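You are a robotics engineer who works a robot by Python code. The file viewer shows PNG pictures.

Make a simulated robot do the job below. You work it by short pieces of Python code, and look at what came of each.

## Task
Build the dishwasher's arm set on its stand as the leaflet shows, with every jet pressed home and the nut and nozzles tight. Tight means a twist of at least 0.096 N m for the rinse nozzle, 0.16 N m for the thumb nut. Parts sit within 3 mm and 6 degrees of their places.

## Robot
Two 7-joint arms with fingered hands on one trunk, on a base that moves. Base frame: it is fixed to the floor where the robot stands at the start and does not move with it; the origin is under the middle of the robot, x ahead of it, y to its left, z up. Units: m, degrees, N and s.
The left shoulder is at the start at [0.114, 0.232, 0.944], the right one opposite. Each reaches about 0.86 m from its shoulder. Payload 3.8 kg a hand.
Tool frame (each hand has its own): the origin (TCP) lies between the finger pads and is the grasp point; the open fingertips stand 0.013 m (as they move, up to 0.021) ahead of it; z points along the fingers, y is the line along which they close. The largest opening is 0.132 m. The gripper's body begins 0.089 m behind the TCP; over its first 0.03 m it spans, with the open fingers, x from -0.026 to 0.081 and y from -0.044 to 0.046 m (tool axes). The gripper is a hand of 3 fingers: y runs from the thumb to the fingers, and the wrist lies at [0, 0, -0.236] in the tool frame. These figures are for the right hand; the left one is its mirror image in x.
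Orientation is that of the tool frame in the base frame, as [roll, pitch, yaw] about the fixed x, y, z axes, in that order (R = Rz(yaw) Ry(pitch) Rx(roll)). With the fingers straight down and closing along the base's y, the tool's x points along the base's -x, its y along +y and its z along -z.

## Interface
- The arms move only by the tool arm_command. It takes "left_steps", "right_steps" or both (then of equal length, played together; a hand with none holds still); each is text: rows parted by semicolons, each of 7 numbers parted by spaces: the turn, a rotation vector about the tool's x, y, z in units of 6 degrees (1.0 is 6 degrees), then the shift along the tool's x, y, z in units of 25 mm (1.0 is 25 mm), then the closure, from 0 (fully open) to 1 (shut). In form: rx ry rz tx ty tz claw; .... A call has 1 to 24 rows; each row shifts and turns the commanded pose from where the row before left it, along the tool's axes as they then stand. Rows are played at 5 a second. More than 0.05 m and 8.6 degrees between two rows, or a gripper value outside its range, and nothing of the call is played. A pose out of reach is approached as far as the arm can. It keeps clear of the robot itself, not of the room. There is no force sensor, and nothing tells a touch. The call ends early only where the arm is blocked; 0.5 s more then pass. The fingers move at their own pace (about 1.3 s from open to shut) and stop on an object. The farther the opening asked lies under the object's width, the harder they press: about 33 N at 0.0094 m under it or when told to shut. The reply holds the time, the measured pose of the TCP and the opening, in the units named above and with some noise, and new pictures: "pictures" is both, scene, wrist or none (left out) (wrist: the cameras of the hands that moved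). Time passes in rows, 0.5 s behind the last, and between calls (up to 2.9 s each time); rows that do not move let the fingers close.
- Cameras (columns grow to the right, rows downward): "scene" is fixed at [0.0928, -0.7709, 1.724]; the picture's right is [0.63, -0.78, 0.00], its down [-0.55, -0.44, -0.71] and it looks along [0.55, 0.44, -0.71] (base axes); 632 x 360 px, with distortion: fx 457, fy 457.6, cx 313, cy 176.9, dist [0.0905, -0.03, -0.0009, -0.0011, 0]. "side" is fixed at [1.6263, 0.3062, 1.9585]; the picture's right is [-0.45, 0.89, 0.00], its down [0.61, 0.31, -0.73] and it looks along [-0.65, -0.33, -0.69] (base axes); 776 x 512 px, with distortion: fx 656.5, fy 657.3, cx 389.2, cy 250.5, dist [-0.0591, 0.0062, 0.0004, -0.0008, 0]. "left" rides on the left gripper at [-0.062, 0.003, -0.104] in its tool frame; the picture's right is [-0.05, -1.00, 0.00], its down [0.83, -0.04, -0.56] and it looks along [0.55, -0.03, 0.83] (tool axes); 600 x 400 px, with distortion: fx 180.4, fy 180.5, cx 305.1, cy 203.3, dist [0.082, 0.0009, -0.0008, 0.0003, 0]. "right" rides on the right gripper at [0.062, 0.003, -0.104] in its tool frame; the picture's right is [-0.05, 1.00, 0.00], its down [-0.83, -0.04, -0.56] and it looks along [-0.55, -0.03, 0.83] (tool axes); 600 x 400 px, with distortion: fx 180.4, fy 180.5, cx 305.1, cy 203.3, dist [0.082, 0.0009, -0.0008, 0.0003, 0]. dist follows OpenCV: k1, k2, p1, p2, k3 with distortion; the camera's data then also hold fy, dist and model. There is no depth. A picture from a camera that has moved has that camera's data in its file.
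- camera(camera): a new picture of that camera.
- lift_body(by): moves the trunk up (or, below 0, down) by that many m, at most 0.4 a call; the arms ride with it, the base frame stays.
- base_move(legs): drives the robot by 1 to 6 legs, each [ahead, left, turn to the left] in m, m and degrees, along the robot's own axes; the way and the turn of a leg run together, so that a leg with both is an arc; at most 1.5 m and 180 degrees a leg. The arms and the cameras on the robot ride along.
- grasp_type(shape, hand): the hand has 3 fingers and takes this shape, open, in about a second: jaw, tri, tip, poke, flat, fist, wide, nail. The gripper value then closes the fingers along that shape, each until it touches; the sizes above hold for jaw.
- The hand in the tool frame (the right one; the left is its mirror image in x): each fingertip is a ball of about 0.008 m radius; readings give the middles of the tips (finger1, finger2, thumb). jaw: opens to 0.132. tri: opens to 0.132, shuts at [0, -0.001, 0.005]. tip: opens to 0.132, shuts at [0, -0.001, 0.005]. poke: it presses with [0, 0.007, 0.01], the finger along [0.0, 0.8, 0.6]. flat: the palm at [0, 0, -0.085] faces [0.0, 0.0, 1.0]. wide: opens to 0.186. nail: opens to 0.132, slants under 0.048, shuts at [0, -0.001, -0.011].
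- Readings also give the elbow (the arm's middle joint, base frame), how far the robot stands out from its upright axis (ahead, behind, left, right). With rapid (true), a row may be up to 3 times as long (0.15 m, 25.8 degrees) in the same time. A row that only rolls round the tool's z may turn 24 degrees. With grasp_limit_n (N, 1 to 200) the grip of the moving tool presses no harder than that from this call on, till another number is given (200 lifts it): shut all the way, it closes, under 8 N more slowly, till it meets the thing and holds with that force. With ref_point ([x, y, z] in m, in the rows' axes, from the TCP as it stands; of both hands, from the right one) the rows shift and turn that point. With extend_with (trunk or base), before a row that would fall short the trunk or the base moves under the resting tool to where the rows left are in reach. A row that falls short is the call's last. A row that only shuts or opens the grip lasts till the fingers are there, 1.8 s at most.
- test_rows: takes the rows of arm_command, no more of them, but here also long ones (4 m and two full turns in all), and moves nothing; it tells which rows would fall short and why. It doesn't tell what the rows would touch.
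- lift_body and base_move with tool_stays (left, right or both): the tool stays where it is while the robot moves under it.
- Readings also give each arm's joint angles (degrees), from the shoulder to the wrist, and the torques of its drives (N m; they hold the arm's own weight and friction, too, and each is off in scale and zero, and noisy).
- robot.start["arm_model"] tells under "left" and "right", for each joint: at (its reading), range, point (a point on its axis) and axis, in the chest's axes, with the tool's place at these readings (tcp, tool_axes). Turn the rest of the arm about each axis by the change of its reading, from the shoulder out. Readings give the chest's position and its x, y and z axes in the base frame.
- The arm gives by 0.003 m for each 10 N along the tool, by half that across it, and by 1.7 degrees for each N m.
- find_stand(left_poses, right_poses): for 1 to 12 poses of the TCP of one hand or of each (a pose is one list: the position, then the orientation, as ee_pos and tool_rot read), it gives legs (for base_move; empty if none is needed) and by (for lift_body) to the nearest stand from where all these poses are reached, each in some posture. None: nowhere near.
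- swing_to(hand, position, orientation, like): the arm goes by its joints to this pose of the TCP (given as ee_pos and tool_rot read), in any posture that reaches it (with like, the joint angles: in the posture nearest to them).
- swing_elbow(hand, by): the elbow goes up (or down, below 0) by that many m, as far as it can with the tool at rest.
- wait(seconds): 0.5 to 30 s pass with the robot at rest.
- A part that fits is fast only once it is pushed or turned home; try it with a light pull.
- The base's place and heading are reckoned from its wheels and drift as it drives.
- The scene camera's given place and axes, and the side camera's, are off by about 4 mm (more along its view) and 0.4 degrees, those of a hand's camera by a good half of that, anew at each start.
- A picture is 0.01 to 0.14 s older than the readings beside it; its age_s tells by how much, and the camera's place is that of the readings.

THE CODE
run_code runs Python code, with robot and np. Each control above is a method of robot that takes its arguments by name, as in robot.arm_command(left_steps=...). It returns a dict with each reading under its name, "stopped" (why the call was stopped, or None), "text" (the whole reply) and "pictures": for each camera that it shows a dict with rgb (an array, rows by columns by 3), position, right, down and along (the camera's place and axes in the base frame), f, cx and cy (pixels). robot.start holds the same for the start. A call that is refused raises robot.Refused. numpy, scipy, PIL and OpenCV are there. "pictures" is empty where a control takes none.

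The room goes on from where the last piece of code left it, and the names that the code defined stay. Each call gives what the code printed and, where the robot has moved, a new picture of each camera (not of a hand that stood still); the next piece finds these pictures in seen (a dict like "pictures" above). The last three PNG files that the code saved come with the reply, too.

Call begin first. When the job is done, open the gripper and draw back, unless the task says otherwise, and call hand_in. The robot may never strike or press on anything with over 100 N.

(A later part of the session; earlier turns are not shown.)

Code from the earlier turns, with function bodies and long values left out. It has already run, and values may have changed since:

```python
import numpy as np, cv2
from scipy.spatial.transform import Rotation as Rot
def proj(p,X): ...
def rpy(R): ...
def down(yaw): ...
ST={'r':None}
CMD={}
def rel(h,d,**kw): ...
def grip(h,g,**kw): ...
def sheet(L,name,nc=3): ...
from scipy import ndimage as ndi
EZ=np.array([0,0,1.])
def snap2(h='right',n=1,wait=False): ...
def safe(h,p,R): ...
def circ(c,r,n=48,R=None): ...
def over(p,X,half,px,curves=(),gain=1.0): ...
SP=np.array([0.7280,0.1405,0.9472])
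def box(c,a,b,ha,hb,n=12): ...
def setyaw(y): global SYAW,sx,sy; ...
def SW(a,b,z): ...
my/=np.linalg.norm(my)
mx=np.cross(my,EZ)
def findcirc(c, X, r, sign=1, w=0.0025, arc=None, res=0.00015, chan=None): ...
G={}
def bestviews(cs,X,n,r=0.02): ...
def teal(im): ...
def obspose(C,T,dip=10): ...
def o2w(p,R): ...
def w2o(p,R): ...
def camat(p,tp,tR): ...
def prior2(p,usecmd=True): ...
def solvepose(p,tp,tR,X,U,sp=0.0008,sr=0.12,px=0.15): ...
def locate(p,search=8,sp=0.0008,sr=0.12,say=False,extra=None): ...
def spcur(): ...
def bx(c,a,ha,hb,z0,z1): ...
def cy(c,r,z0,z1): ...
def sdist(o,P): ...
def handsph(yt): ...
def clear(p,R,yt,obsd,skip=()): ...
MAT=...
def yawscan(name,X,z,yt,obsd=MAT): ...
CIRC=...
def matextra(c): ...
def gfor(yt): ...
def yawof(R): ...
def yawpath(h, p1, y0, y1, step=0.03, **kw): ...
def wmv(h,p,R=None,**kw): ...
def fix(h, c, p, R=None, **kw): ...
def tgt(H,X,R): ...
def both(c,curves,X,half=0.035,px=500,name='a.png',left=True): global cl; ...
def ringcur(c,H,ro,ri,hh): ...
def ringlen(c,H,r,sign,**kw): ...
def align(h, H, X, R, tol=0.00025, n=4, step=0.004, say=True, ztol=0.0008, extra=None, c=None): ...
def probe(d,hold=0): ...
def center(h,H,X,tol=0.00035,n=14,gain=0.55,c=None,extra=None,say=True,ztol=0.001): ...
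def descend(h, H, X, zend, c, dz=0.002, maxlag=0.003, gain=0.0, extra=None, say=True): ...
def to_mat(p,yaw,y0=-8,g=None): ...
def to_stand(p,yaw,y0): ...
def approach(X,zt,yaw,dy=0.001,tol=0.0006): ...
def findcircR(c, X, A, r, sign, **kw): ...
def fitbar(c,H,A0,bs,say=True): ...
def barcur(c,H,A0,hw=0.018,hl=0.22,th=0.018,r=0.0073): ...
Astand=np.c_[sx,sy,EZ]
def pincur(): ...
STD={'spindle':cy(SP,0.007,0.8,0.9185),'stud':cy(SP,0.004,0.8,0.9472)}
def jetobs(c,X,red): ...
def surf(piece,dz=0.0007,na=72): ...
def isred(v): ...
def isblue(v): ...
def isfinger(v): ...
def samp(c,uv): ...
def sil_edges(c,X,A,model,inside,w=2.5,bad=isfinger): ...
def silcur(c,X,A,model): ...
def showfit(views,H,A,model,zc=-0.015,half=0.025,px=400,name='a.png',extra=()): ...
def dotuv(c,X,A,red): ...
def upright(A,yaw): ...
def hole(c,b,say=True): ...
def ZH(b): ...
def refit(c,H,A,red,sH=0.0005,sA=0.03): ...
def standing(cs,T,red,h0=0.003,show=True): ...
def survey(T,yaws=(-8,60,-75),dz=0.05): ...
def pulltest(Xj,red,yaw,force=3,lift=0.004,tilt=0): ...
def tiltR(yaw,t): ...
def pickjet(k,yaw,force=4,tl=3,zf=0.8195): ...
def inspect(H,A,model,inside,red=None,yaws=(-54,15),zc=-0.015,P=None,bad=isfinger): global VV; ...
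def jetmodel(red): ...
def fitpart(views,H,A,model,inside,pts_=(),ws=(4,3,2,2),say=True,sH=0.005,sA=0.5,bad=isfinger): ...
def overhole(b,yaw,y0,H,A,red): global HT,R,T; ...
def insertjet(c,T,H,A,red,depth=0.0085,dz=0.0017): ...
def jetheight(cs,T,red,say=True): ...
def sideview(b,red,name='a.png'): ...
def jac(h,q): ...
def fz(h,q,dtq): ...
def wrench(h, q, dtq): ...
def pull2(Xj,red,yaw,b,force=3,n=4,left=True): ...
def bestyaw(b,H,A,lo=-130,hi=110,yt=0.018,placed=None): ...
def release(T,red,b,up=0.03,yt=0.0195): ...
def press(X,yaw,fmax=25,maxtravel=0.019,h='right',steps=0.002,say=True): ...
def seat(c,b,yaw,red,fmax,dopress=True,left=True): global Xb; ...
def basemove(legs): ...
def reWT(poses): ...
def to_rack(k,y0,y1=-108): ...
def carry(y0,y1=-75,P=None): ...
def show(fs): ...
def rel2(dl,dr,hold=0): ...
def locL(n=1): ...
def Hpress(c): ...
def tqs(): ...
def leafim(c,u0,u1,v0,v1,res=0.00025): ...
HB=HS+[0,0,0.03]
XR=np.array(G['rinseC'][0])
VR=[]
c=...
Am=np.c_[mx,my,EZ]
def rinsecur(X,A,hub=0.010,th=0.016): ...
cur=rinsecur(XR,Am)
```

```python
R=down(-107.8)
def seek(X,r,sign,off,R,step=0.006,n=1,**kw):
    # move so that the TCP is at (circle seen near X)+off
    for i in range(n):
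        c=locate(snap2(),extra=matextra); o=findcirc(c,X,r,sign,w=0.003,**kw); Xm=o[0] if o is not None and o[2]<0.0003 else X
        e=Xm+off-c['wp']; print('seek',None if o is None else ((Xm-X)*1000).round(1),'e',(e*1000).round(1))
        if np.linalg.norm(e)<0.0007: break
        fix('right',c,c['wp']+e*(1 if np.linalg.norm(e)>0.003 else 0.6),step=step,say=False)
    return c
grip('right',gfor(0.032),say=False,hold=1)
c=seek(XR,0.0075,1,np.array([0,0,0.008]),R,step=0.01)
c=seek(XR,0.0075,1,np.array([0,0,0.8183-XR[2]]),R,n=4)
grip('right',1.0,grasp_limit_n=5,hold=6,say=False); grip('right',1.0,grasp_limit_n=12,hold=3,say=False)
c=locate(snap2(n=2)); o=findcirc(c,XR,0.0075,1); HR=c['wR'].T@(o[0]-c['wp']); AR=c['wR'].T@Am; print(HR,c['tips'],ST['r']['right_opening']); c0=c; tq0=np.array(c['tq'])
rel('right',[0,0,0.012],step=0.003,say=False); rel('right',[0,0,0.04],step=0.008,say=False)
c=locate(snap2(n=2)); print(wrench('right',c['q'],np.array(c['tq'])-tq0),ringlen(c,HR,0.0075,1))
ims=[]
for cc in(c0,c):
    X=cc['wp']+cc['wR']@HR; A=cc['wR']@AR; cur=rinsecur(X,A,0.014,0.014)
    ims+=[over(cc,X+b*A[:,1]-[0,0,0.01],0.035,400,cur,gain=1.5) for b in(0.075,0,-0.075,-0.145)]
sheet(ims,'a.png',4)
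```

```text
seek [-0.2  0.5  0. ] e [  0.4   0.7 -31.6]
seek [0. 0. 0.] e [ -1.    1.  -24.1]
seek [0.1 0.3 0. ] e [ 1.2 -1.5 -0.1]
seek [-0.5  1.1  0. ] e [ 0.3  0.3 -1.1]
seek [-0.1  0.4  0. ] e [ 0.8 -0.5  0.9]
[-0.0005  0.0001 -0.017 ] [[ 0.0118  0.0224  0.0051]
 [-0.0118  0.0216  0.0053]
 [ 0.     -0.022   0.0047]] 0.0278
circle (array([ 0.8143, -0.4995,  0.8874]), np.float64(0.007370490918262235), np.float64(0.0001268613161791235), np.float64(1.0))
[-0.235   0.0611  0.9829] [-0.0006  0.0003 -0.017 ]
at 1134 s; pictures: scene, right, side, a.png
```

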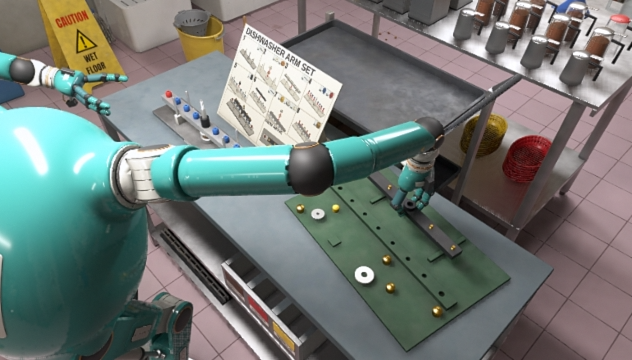

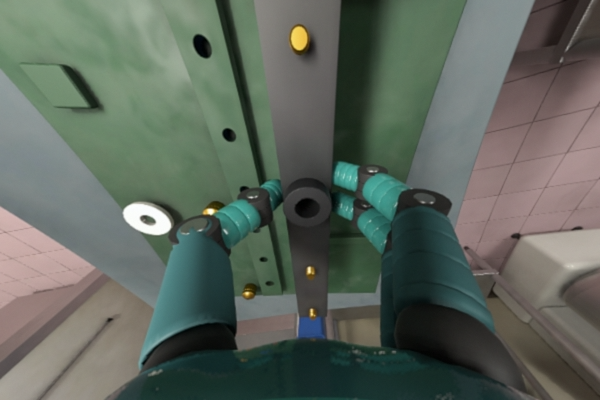

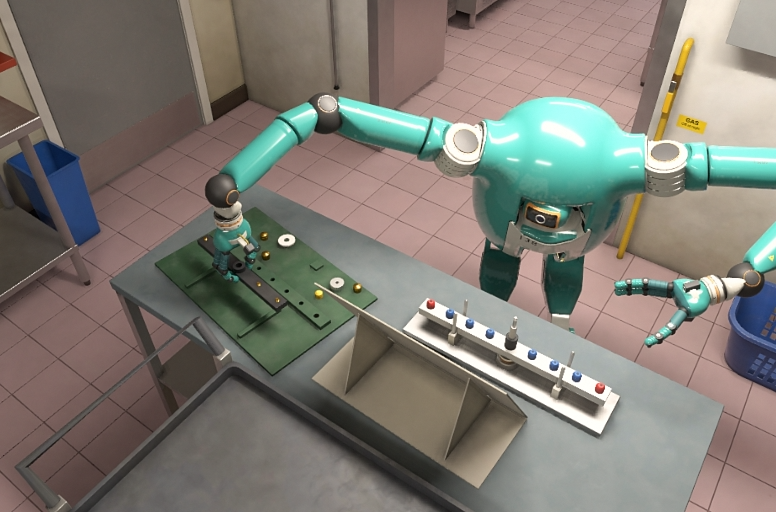

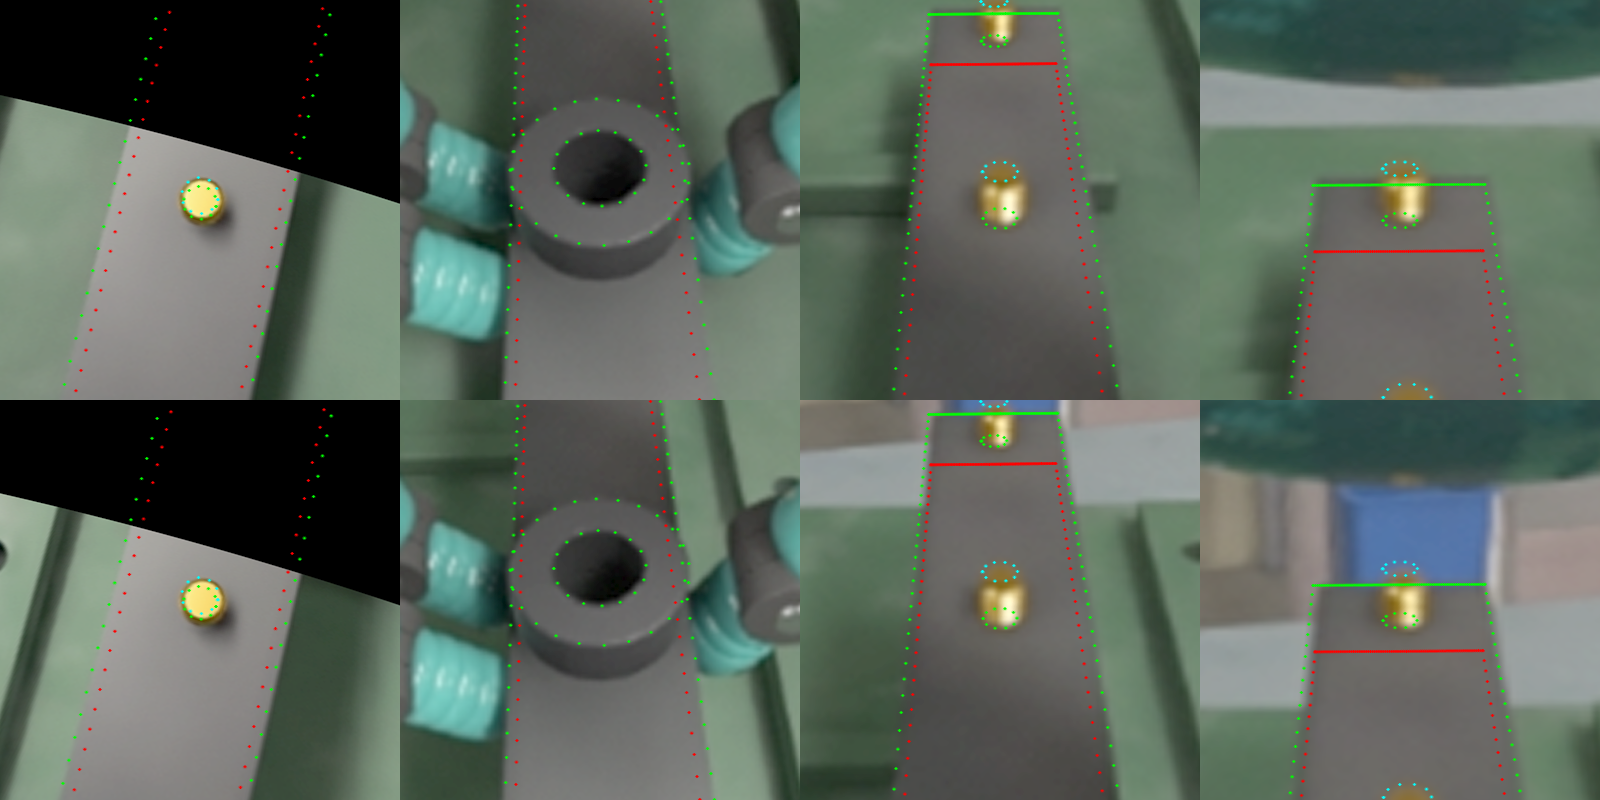

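```python
for k in ['rinse','hub','stud-0.145','stud-0.075','stud0.075','stud0.145']: MAT.pop(k)
CIRC.pop('rinseC')
Rr=Astand@AR.T; print(rpy(Rr))
wmv('right',[0.78,-0.48,0.94],say=False,step=0.02); wmv('right',[0.70,-0.42,0.99],Rr,say=False,step=0.02); wmv('right',[0.68,-0.10,1.0],Rr,say=False,step=0.02)
HRb=HR-0.028*AR[:,2]
wmv('right',tgt(HRb,SP+[0,0,0.03],Rr),Rr,step=0.02)
c=locate(snap2(n=2),say=True); H1=ringlen(c,HR,0.0075,1); print((H1-HR)*1000)
cl=locL(2)
X=c['wp']+c['wR']@HR; A=c['wR']@AR; cur=rinsecur(X,A,0.014,0.014)
sheet([over(c,X+b*A[:,1]-[0,0,0.01],0.035,400,cur,gain=1.5) for b in(0.075,0,-0.075,-0.145)]+[over(cl,X+b*A[:,1]-[0,0,0.02],0.035,400,cur,gain=1.2) for b in(0.145,0.075,0,-0.145)],'a.png',4)
```

```text
[-179.955    -0.0053   81.7395]
right t=1144.4 p=[0.727  0.1399 0.9897] rpy=[-180.     0.    81.8] open=0.0273 q=[120.4, 54.1, -64.6, 101.8, 104.4, -101.7, 103.2] err_mm=[-1.5  0.2  1.7] errdeg=[-0.  -0.   0.1]
loc right n 78 res 0.08 dev mm [ 0.2  0.3 -0.9] deg [-0.02 -0.12  0.06] tcp [0.7263 0.1421 0.9884]
circle (array([0.7267, 0.1415, 1.0054]), np.float64(0.0074410340439891075), np.float64(0.0001440906091106941), np.float64(1.0))
[0.0555 0.4065 0.0005]
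at 1144 s; pictures: scene, right, side, a.png
```

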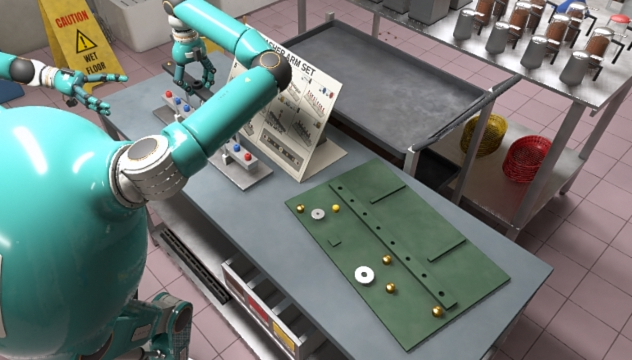

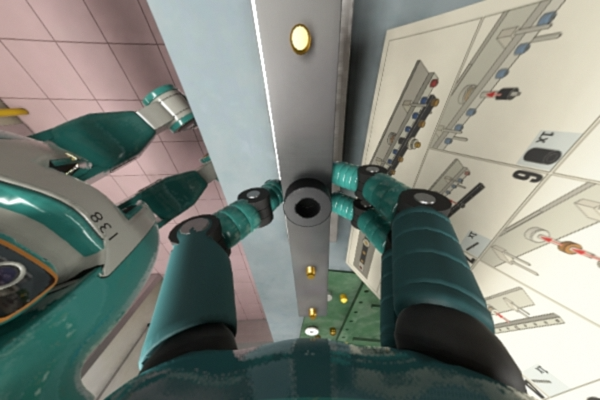

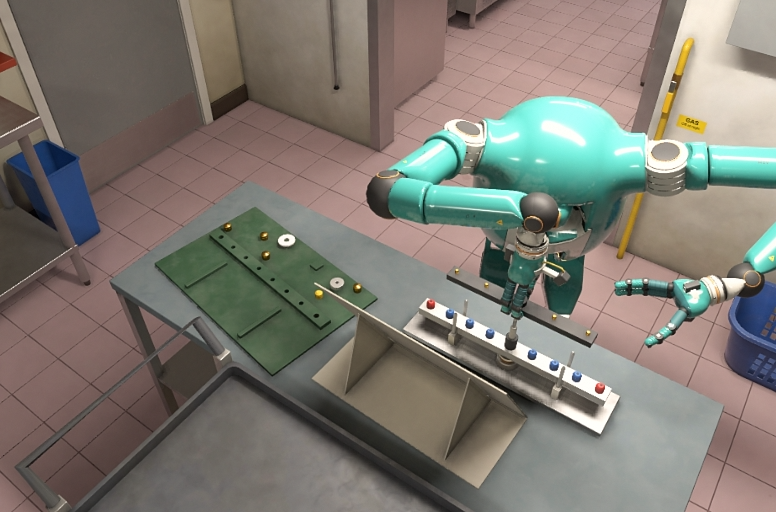

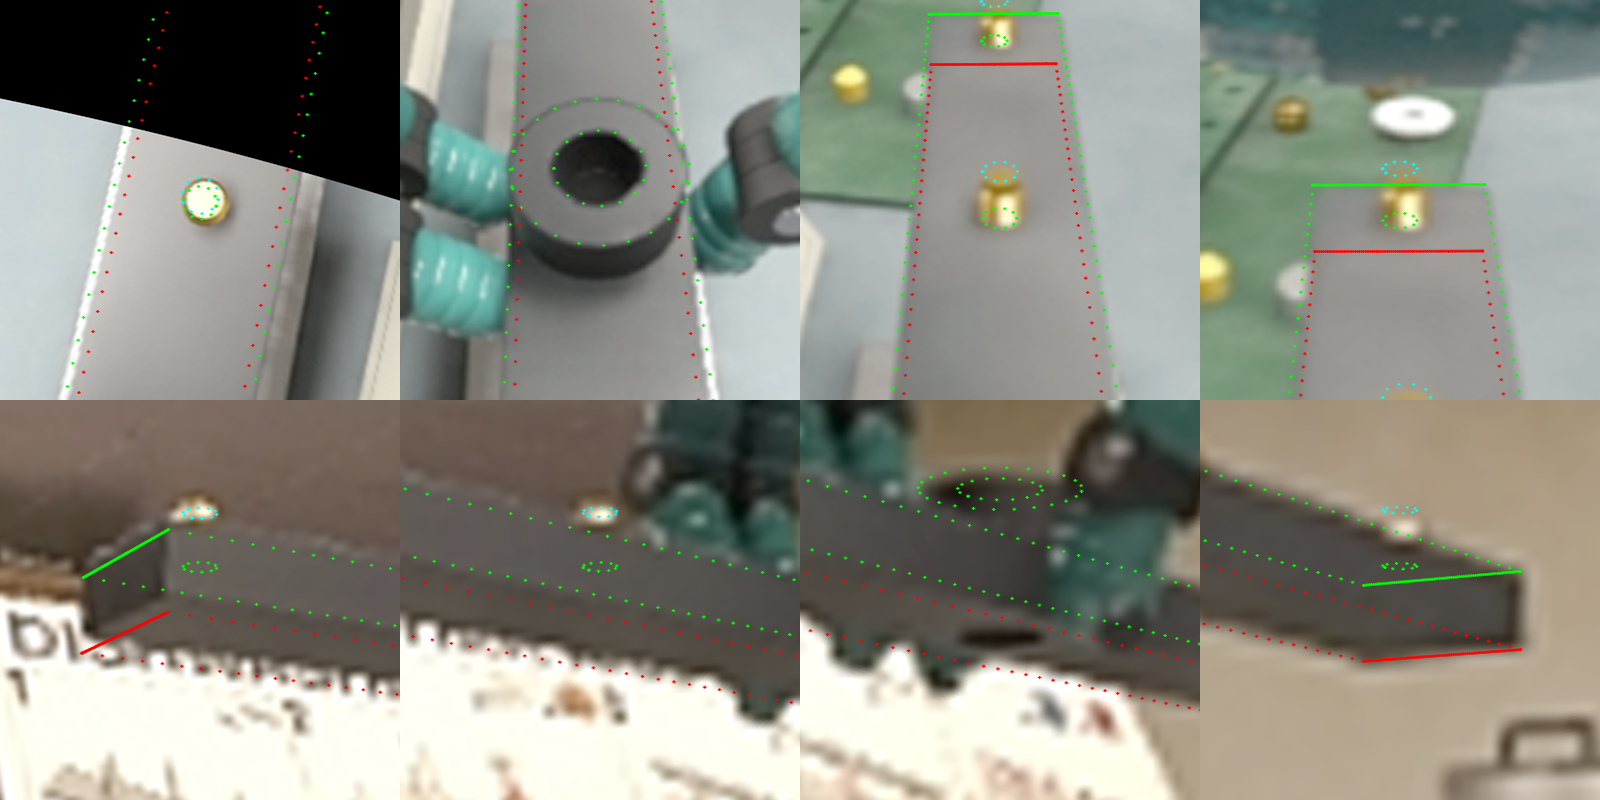

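```python
def baredges(c,Xt,A,bs,hw=0.016,w=0.003):
    out=[]
    for b in bs:
        e=[]
        for s in(-1,1):
            a=s*(hw+np.arange(-w,w+1e-9,0.0001)); P=Xt+a[None,:,None]*A[:,0]+(b+np.linspace(-0.002,0.002,5))[:,None,None]*A[:,1]
            uv=proj(c,P.reshape(-1,3)).reshape(5,-1,2).astype(np.float32); v=cv2.remap(c['rgb'].astype(np.float32),uv[...,0],uv[...,1],cv2.INTER_CUBIC).mean(0)
            g=np.linalg.norm(ndi.gaussian_filter1d(v,3,axis=0,order=1,mode='nearest'),axis=1); j=g.argmax(); e.append(a[j])
        out.append((b,(e[0]+e[1])/2,e[1]-e[0]))
    return np.array(out)
c=locate(snap2(n=4)); HR=ringlen(c,HR,0.0075,1); X=c['wp']+c['wR']@HR; A=c['wR']@AR
print((baredges(c,X-0.014*A[:,2],A,[0.085,0.07,0.055,0.04,0.03,-0.06,-0.08,-0.1,-0.12,-0.14,-0.155])*1000).round(2))
c0b=c0; X0=c0['wp']+c0['wR']@ringlen(c0,HR,0.0075,1); A0=c0['wR']@AR
print((baredges(c0,X0-0.014*A0[:,2],A0,[0.085,0.07,0.055,0.04,0.03,-0.06,-0.08,-0.1,-0.12,-0.14,-0.155])*1000).round(2))
for cc,XX,AA in((c,X,A),(c0,X0,A0)):
    o=findcirc(cc,XX+0.075*AA[:,1]-0.006*AA[:,2],0.004,-1,w=0.002); print((o[0]-XX)@AA*1000,o[1:])
```

```text
circle (array([0.7267, 0.1415, 1.0054]), np.float64(0.0074244940034190535), np.float64(0.00014434603889779433), np.float64(1.0))
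[[  85.     -0.2    34.  ]
 [  70.     -0.6    33.2 ]
 [  55.     -0.8    33.  ]
 [  40.      0.3    32.2 ]
 [  30.      0.2    32.2 ]
 [ -60.     -0.65   32.1 ]
 [ -80.     -1.1    31.6 ]
 [-100.     -1.6    30.8 ]
 [-120.     -1.2    32.  ]
 [-140.     -1.6    31.2 ]
 [-155.     -1.7    31.4 ]]
circle (array([ 0.8158, -0.4992,  0.8344]), np.float64(0.007426838174845457), np.float64(0.00012378362653299316), np.float64(1.0))
[[  85.      0.35   32.3 ]
 [  70.      0.25   32.3 ]
 [  55.      0.2    32.2 ]
 [  40.      0.1    32.2 ]
 [  30.      0.05   32.3 ]
 [ -60.     -0.25   32.5 ]
 [ -80.     -0.4    32.6 ]
 [-100.     -0.65   32.5 ]
 [-120.     -0.8    32.2 ]
 [-140.     -0.65   32.7 ]
 [-155.     -0.8    32.6 ]]
[ 0.5549 74.6279 -6.0012] (np.float64(0.0030910432198412796), np.float64(4.336808689942018e-19), np.float64(1.0))
[ 0.4039 74.7377 -6.    ] (np.float64(0.0030382952250810062), np.float64(4.336808689942018e-19), np.float64(1.0))
at 1144 s; pictures: none, as the robot has not moved
```

```python
AR=AR@Rot.from_rotvec(np.radians([0.4,0,-0.5])).as_matrix(); HRb=HR-0.028*AR[:,2]; Rr=Astand@AR.T
fix('right',c,tgt(HRb,SP+[0,0,0.008],Rr),Rr,step=0.008,say=False)
c=locate(snap2()); fix('right',c,tgt(HRb,SP+[0,0,0.005],Rr),Rr,step=0.008,say=False)
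c=center('right',HRb,SP+[0,0,0.004],tol=0.0008,n=4)
c,ok=descend('right',HRb,SP,0.9225,c,dz=0.007,gain=0.5,maxlag=0.003)
c=center('right',HRb,np.r_[SP[:2],0.9213],tol=0.00035,n=8,c=c)
print(np.degrees(Rot.from_matrix(c['wR']@AR@Astand.T).as_rotvec()))
H1=ringlen(c,HR,0.0075,1,arc='far'); print((H1-HR)*1000)
X=c['wp']+c['wR']@HR; A=c['wR']@AR
both(c,rinsecur(X,A,0.014,0.014)+spcur()[:2],np.r_[SP[:2],0.93])
```

```text
center [0.36, 0.18] err [0.1  0.15 0.51] n 68 res 0.09
  z 0.9431 lag -0.6 lat [0.44 0.33] tq [17.26, 3.93, 7.79, -0.79] open 0.0279
  z 0.9362 lag -0.5 lat [-0.61 -0.65] tq [16.8, 2.99, 7.38, -1.29] open 0.0279
  z 0.9297 lag -0.0 lat [-0.8   0.04] tq [17.05, 2.93, 7.37, -1.11] open 0.0279
  z 0.9221 lag -0.6 lat [0.31 0.89] tq [17.13, 3.35, 7.49, -0.73] open 0.0279
  z 0.9221 lag -0.4 lat [ 0.3  -0.06] tq [17.05, 3.08, 7.38, -1.17] open 0.0279
center [0.3] err [-0.3   0.06 -0.82] n 57 res 0.10
[-0.2314 -0.1106  0.1009]
circle (array([0.728 , 0.1409, 0.9501]), np.float64(0.007751868852677378), np.float64(0.00010130966315255322), np.float64(1.0))
[ 0.3556 -0.3407 -0.0044]
loc left n 70 res 0.12 dev mm [-1.5  2.2  1.9] deg [-0.08 -0.29  0.08] tcp [0.5985 0.3601 0.942 ]
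at 1151 s; pictures: scene, right, side, a.png
```

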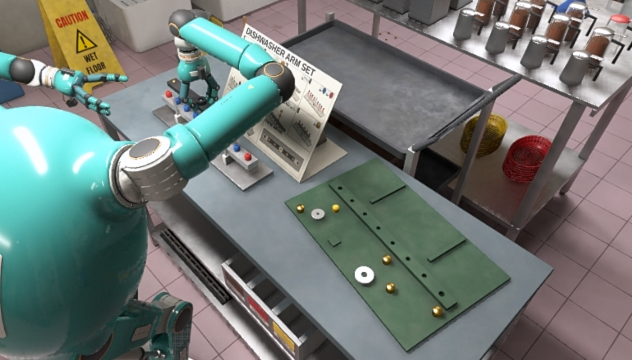

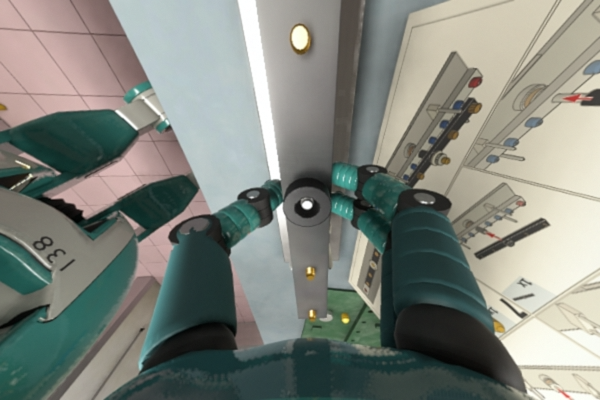

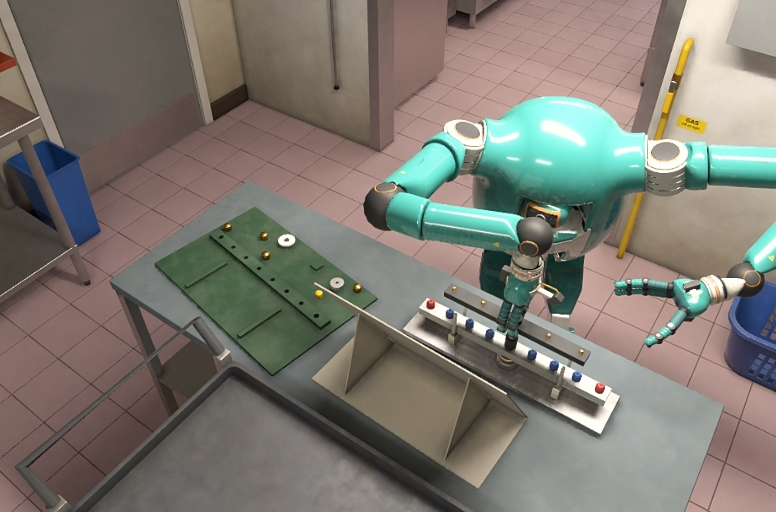

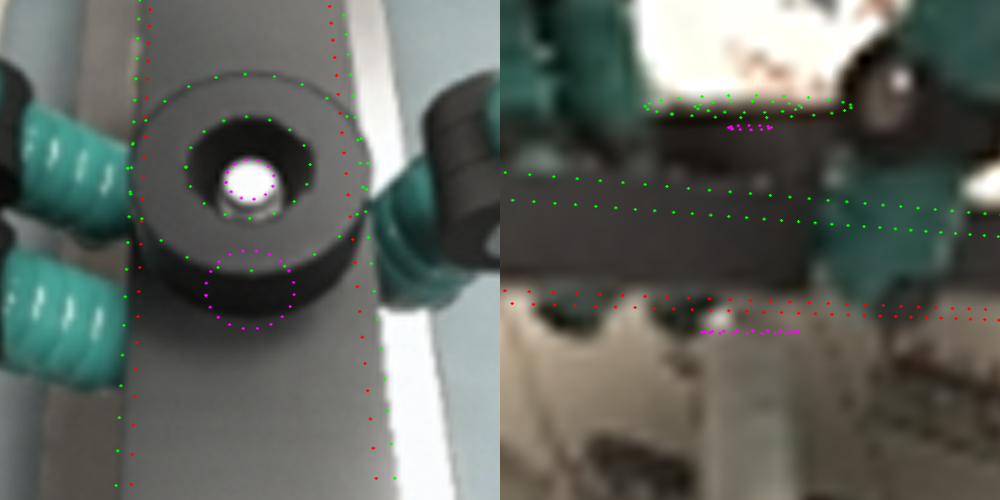

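```python
c,ok=descend('right',HRb,SP,0.912,c,dz=0.002,gain=0.4,maxlag=0.0025)
if ok: c,ok=descend('right',HRb,SP,0.9055,c,dz=0.0035,gain=0.4,maxlag=0.0025)
X=c['wp']+c['wR']@HR; A=c['wR']@AR; cur=rinsecur(X,A,0.014,0.014)+pincur(); cl=locL(2)
print(np.degrees(Rot.from_matrix(A@Astand.T).as_rotvec()))
sheet([over(c,X+b*A[:,1]-[0,0,0.02],0.04,500,cur,gain=1.3) for b in(0,-0.125)]+[over(cl,X+b*A[:,1]-[0,0,0.025],0.04,500,cur,gain=1.2) for b in(0.125,-0.125)],'a.png',4)
```

```text
z 0.9203 lag 0.1 lat [ 0.55 -0.01] tq [17.17, 3.17, 7.54, -0.48] open 0.0279
  z 0.9178 lag -0.3 lat [-0.09 -0.34] tq [17.09, 3.07, 7.48, -1.08] open 0.0279
  z 0.9162 lag 0.1 lat [ 0.1  -0.24] tq [17.09, 3.19, 7.53, -0.53] open 0.0279
  z 0.9147 lag 0.6 lat [ 0.08 -0.03] tq [16.97, 3.25, 7.45, -0.56] open 0.0279
  z 0.9121 lag 0.0 lat [ 0.62 -0.21] tq [16.36, 4.22, 7.21, -0.17] open 0.0279
  z 0.9118 lag -0.2 lat [ 0.08 -0.26] tq [16.52, 3.98, 6.99, -0.62] open 0.0279
  z 0.9081 lag -0.2 lat [ 0.18 -0.14] tq [16.86, 3.52, 7.24, -0.41] open 0.0279
  z 0.9050 lag -0.5 lat [-0.05  0.29] tq [16.95, 3.98, 7.62, -0.31] open 0.0279
[-0.294  -0.114   0.0916]
at 1155 s; pictures: scene, right, side, a.png
```

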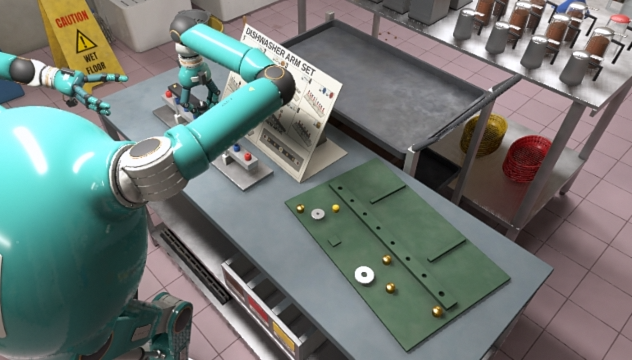

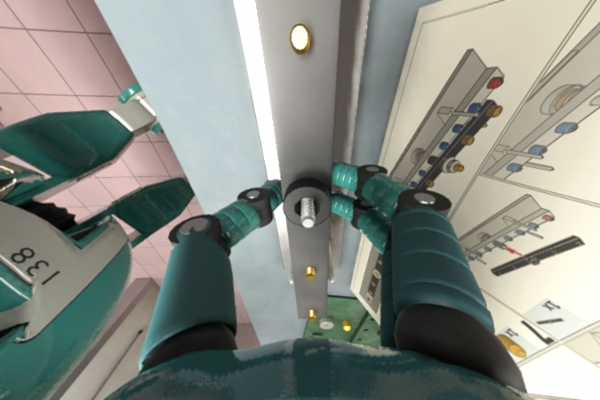

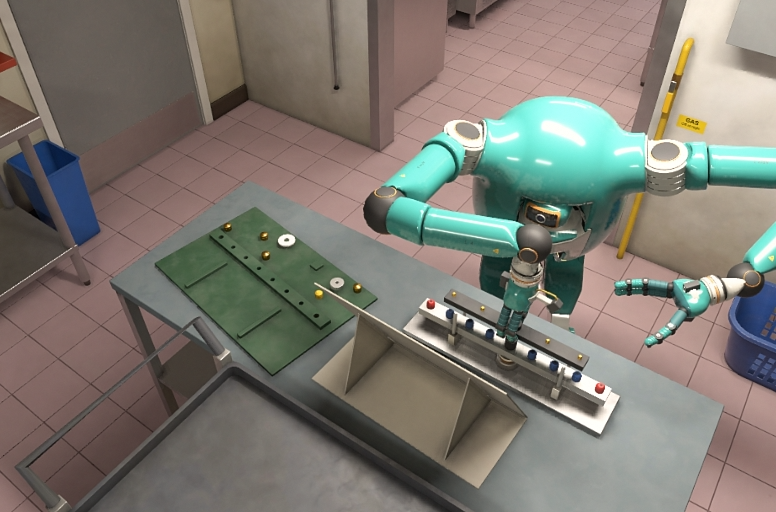

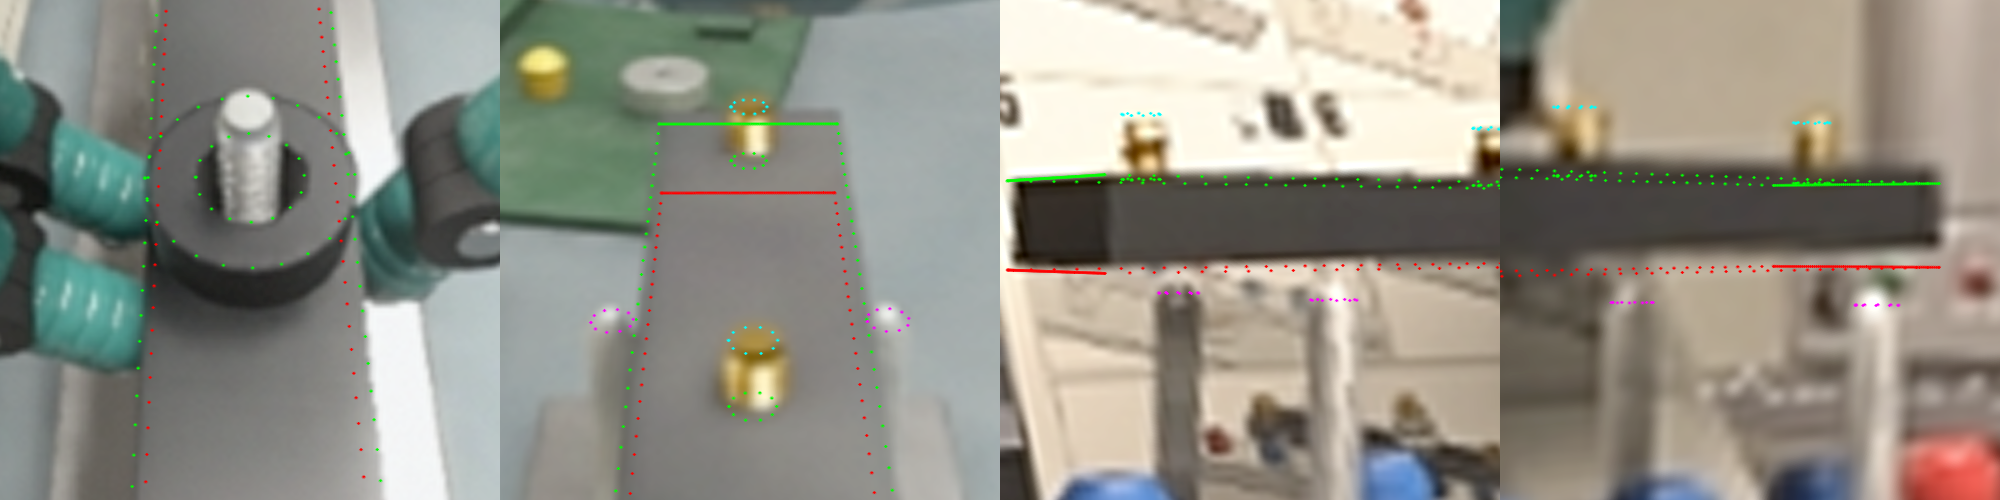

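```python
AR=AR@Rot.from_rotvec(np.radians([-0.4,0,0])).as_matrix(); HRb=HR-0.028*AR[:,2]; Rr=Astand@AR.T
fix('right',c,tgt(HRb,np.r_[SP[:2],0.904],Rr),Rr,say=False); c=locate(snap2())
c,ok=descend('right',HRb,SP,0.889,c,dz=0.003,gain=0.3,maxlag=0.0025)
if ok: c,ok=descend('right',HRb,SP,0.8853,c,dz=0.002,gain=0.0,maxlag=0.0025)
X=c['wp']+c['wR']@HR; A=c['wR']@AR; cur=rinsecur(X,A,0.014,0.014)+pincur(); cl=locL(2)
print(np.degrees(Rot.from_matrix(A@Astand.T).as_rotvec()))
sheet([over(c,X+b*A[:,1]-[0,0,0.02],0.04,500,cur,gain=1.3) for b in(0,-0.125)]+[over(cl,X+b*A[:,1]-[0,0,0.025],0.04,500,cur,gain=1.2) for b in(0.125,0)],'a.png',4)
```

```text
z 0.9021 lag 0.8 lat [0.06 0.2 ] tq [17.03, 3.08, 7.68, -0.71] open 0.0279
  z 0.8987 lag 0.4 lat [0.34 0.26] tq [16.96, 3.15, 7.57, -0.49] open 0.0279
  z 0.8962 lag 0.9 lat [0.38 0.19] tq [17.02, 3.24, 7.58, -0.52] open 0.0279
  z 0.8926 lag 0.3 lat [-0.2  -0.22] tq [16.9, 3.13, 7.24, -0.34] open 0.028
  z 0.8899 lag 0.6 lat [-0.03 -0.17] tq [16.94, 3.41, 7.38, -0.23] open 0.028
  z 0.8892 lag 0.2 lat [-0.12  0.23] tq [17.59, 2.74, 7.72, -0.15] open 0.0281
  z 0.8877 lag 0.5 lat [-0.06  0.41] tq [16.82, 3.16, 7.54, -0.21] open 0.0281
  z 0.8854 lag 0.1 lat [0.01 0.41] tq [17.01, 3.17, 7.52, -0.4] open 0.0281
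[0.1099 0.0008 0.1371]
at 1159 s; pictures: scene, right, side, a.png
```

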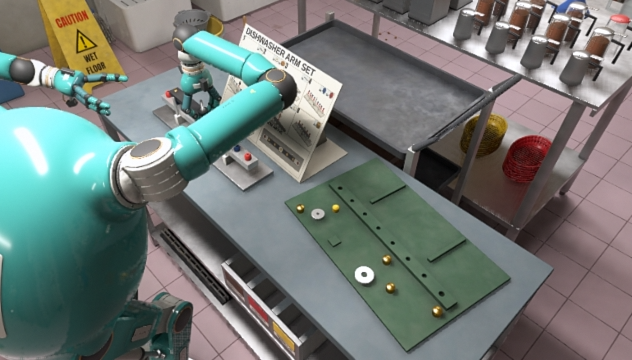

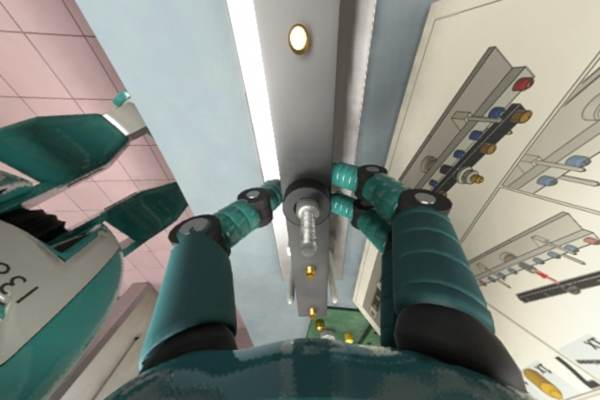

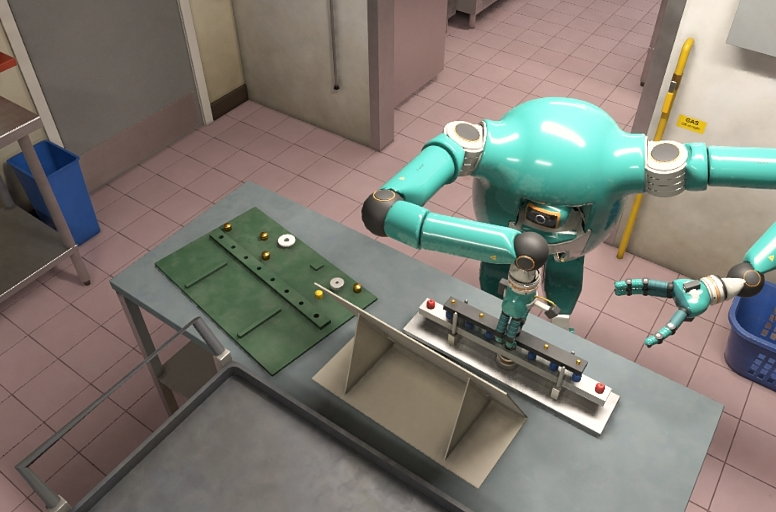

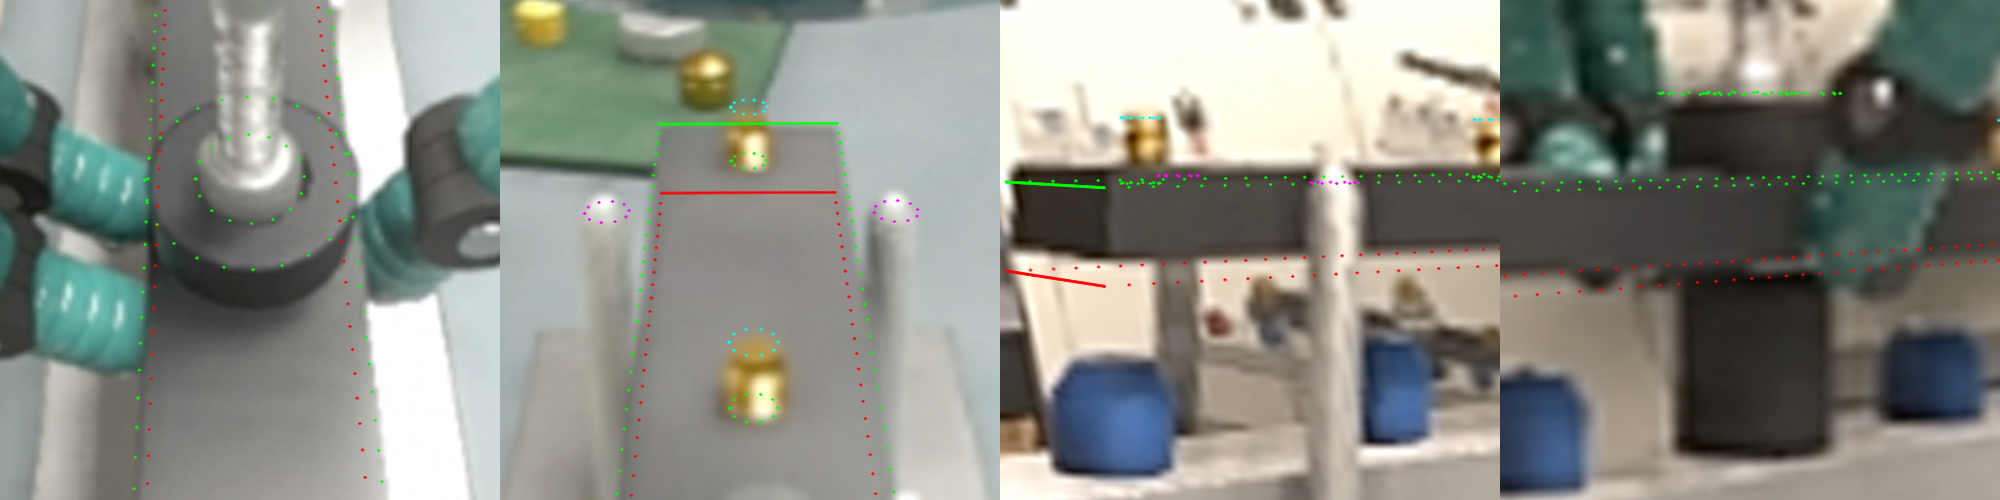

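```python
rel('right',[0,0,-0.0007],say=False)
for f in(5,2): grip('right',1.0,grasp_limit_n=f,hold=3,say=False)
grip('right',gfor(0.031),say=False,hold=3)
rel('right',[0,0,0.03],step=0.006,say=False); rel('right',[0,0,0.06],step=0.015,say=False)
c=locate(snap2(n=2),say=True); cl=locL(2)
XRs=np.r_[SP[:2],0.9138]; cur=rinsecur(XRs,Astand,0.014,0.014)+pincur()
sheet([over(c,XRs+b*sy-[0,0,0.02],0.04,500,cur,gain=1.3) for b in(0.125,0,-0.125)]+[over(cl,XRs+b*sy-[0,0,0.025],0.04,500,cur,gain=1.2) for b in(0.125,0,-0.125)],'a.png',3)
```

```text
loc right n 74 res 0.08 dev mm [-0.3 -0.4 -0.5] deg [-0.04 -0.14 -0.04] tcp [0.7275 0.141  0.9865]
at 1167 s; pictures: scene, right, side, a.png
```

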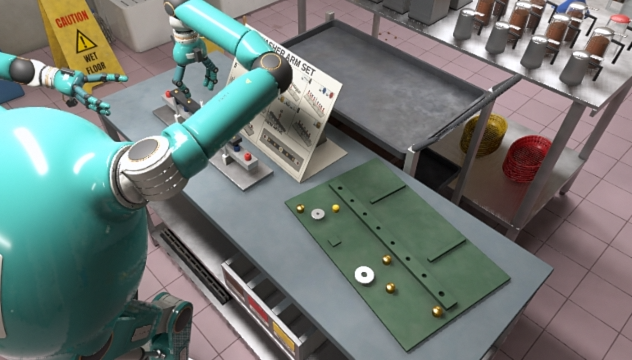

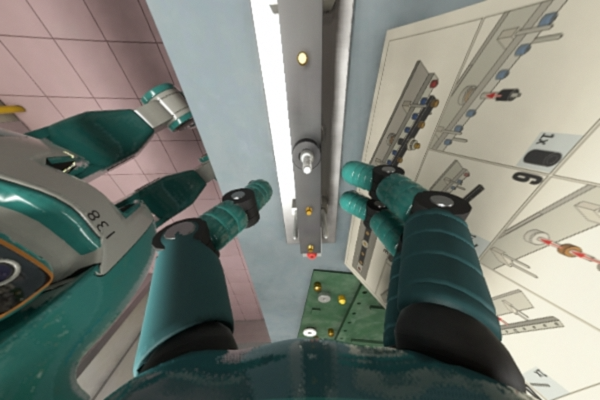

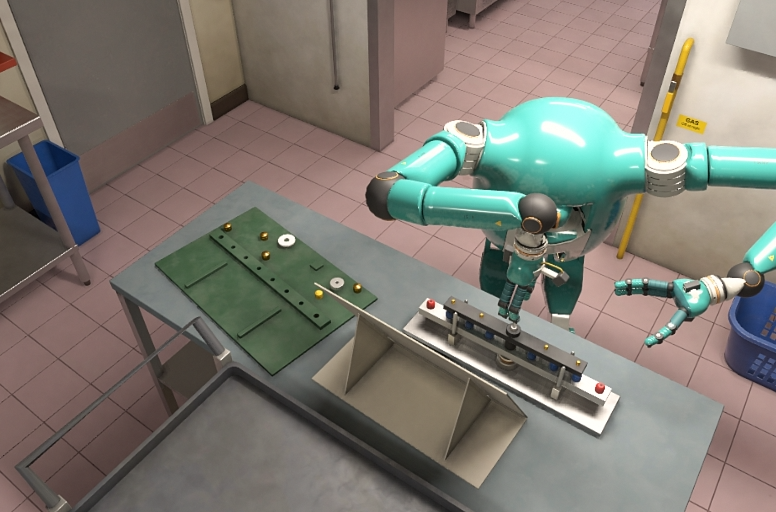

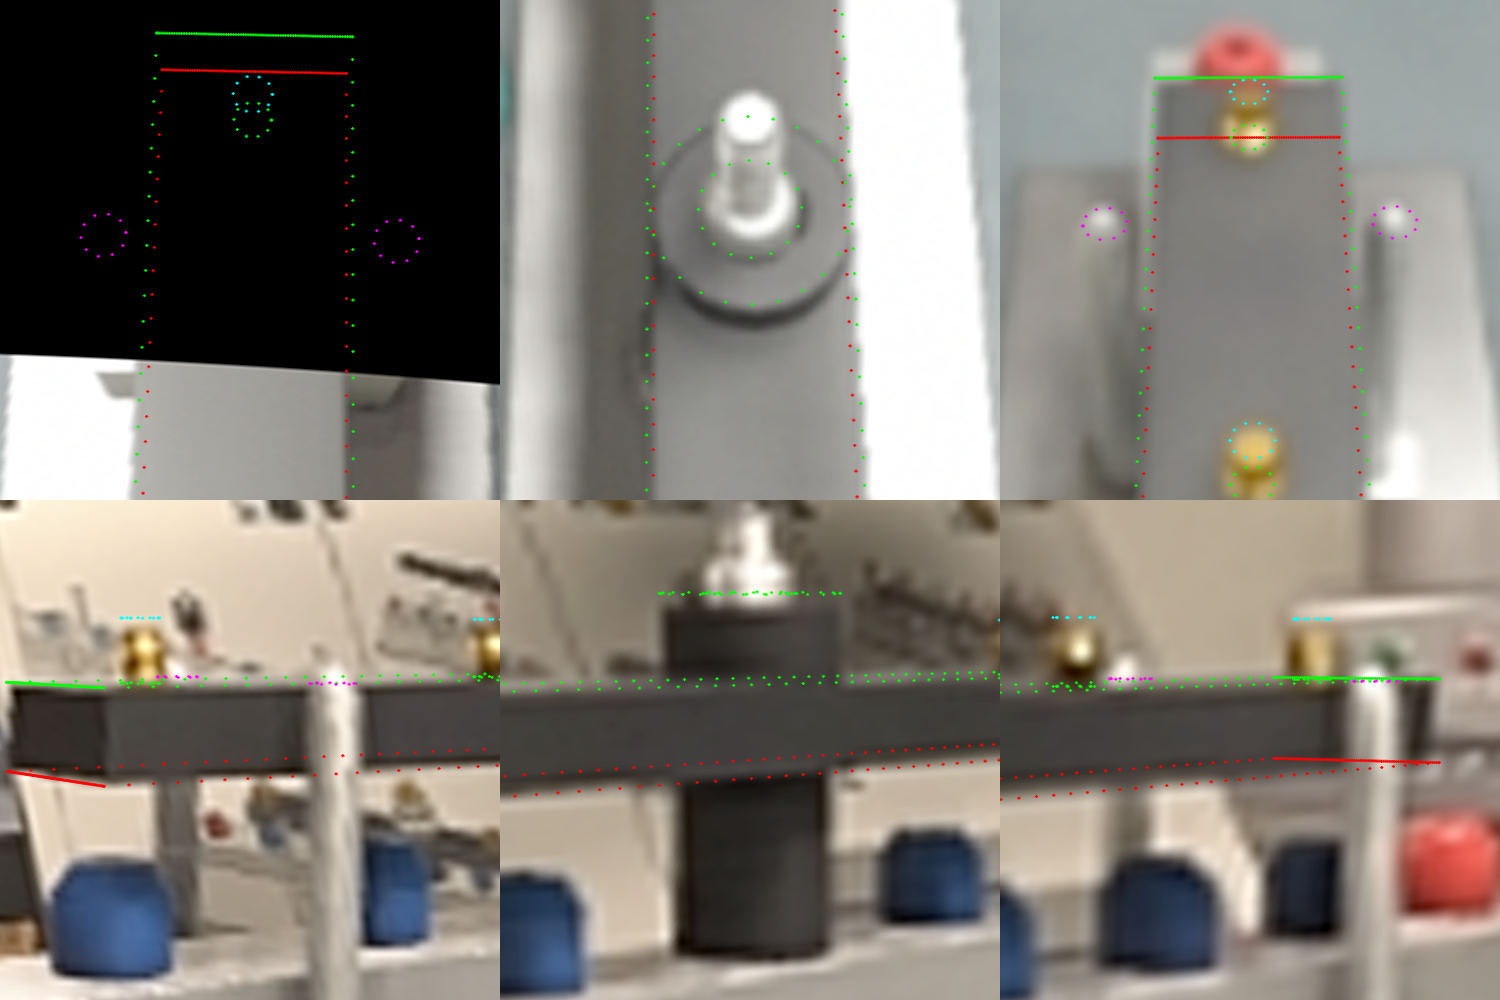

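```python
STD['rinse']=bx(SP,sx,0.016,0.16,0.8858,0.8998); STD['hub']=cy(SP,0.015,0.88,0.9135)
for b in(-0.145,-0.075,0.075,0.145): STD['S%g'%b]=cy(SW(0,b,0),0.004,0.89,0.908)
print(STD['rinse'],MAT['rack'],CIRC)
XW=CIRC['w2'][0].copy(); yawscan('w2',XW,0.8138,0.038)
yawpath('right',[0.68,-0.10,0.99],-98,-70,say=False); yawpath('right',[0.64,-0.42,0.93],-70,-40,say=False)
R=down(-40); wmv('right',XW+[0,0,0.05],R,g=gfor(0.038),say=False)
c=locate(snap2(n=2),extra=matextra,say=True); print(findcirc(c,XW,CIRC['w2'][1],CIRC['w2'][2],**CIRC['w2'][3]))
sheet([over(c,XW,0.05,600,[circ(XW,0.022),circ(XW,0.0075,16)])],'a.png')
```

```text
('b', array([0.728 , 0.1405]), array([ 0.9903, -0.1392]), 0.016, 0.16, 0.8858, 0.8998) ('b', array([ 0.751 , -0.4798]), array([ 0.9523, -0.305 ]), 0.018, 0.22, 0.79, 0.808) {'w2': (array([ 0.6244, -0.5023,  0.8114]), 0.022, -1, {'arc': 'far'}), 'nut': (array([ 0.6984, -0.3068,  0.8134]), 0.017, -1, {'arc': 'far'})}
w2 -170:3 -160:-0 -150:0 -140:5 -130:7 -120:5 -110:6 -100:6 -90:5 -80:6 -70:11 -60:18 -50:26 -40:29 -30:22 -20:15 -10:8 0:4 10:3 20:5 30:9 40:16 50:17 60:12 70:9 80:8 90:11 100:16 110:23 120:30 130:25 140:18 150:10 160:4 170:-0
loc right n 0 res 0.00 dev mm [0. 0. 0.] deg [0. 0. 0.] tcp [ 0.6222 -0.5021  0.8603]
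(array([ 0.6238, -0.5021,  0.8114]), np.float64(0.0220828480472412), np.float64(4.447435702408485e-05), np.float64(1.0))
at 1174 s; pictures: scene, right, side, a.png
```

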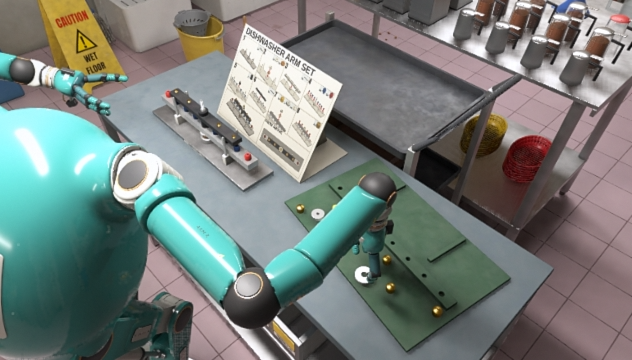

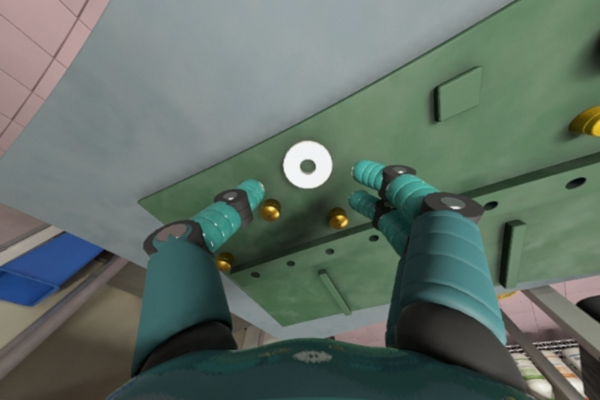

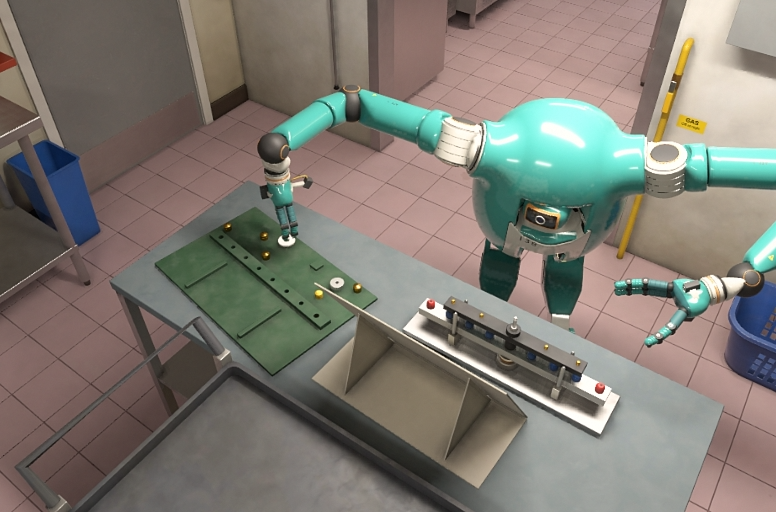

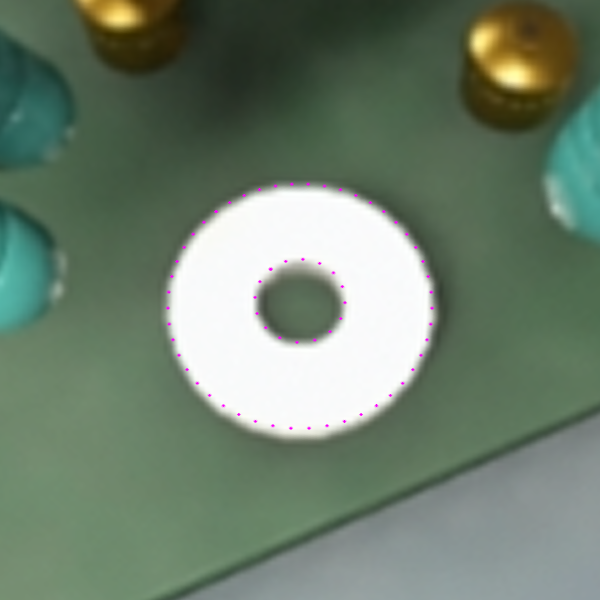

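```python
def seek2(X,r,sign,off,R,n=4,step=0.005,**kw):
    # lateral from the picture, height from the command
    for i in range(n+1):
        c=locate(snap2(),extra=matextra); o=findcirc(c,X,r,sign,w=0.003,**kw); Xm=o[0] if o is not None and o[2]<0.0003 else X
        zc=o2w(*CMD['right'])[0][2]; dzr=c['wp'][2]-zc
        if c['n']<4:
            v=Xm-c['position']; Xm=c['position']+v*((X[2]-(c['position'][2]-dzr))/v[2]); Xm[2]=X[2]+dzr
        e=Xm+off-c['wp']; print('seek n',c['n'],'r %.2f'%(1000*o[1]) if o else None,'dzr %.1f'%(dzr*1000),'e',(e*1000).round(1))
        if np.linalg.norm(e)<0.0006 or i==n: break
        d=e.copy(); d[:2]*=(1 if np.linalg.norm(e[:2])>0.002 else 0.6)
        fix('right',c,c['wp']+d,step=step,say=False)
    return c
off=-0.001*R[:,1]
c=seek2(XW,0.022,-1,off+[0,0,0.016],R,n=1,step=0.01,arc='far')
c=seek2(XW,0.022,-1,off+[0,0,0.8138-XW[2]],R,n=4,arc='far')
i0=over(c,XW,0.05,500,[circ(XW,0.022),circ(XW,0.0075,16)])
grip('right',1.0,grasp_limit_n=5,hold=6,say=False); grip('right',1.0,grasp_limit_n=10,hold=3,say=False)
c=locate(snap2(n=2)); o=findcirc(c,XW,0.022,-1,arc='far'); HW=c['wR'].T@(o[0]-c['wp']); print(o,HW,c['tips'],ST['r']['right_opening'])
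sheet([i0,over(c,XW,0.05,500,ringcur(c,HW,0.022,0.0075,0.004))],'a.png')
```

```text
seek n 0 r 22.09 dzr -1.0 e [  1.3  -1.  -34. ]
seek n 0 r 22.02 dzr -0.8 e [-0.   0.5  0. ]
seek n 0 r 22.02 dzr -0.8 e [ -0.    0.5 -13.6]
seek n 0 r 21.96 dzr -0.4 e [ 0.5 -0.3  0. ]
(array([ 0.6245, -0.5016,  0.8114]), np.float64(0.02193034426766968), np.float64(0.00011561884248191892), np.float64(0.8958333333333334)) [-0.0007  0.0011  0.002 ] [[ 0.0123  0.0262  0.0051]
 [-0.0116  0.0276  0.0057]
 [-0.0005 -0.026   0.0037]] 0.0355
at 1180 s; pictures: scene, right, side, a.png
```

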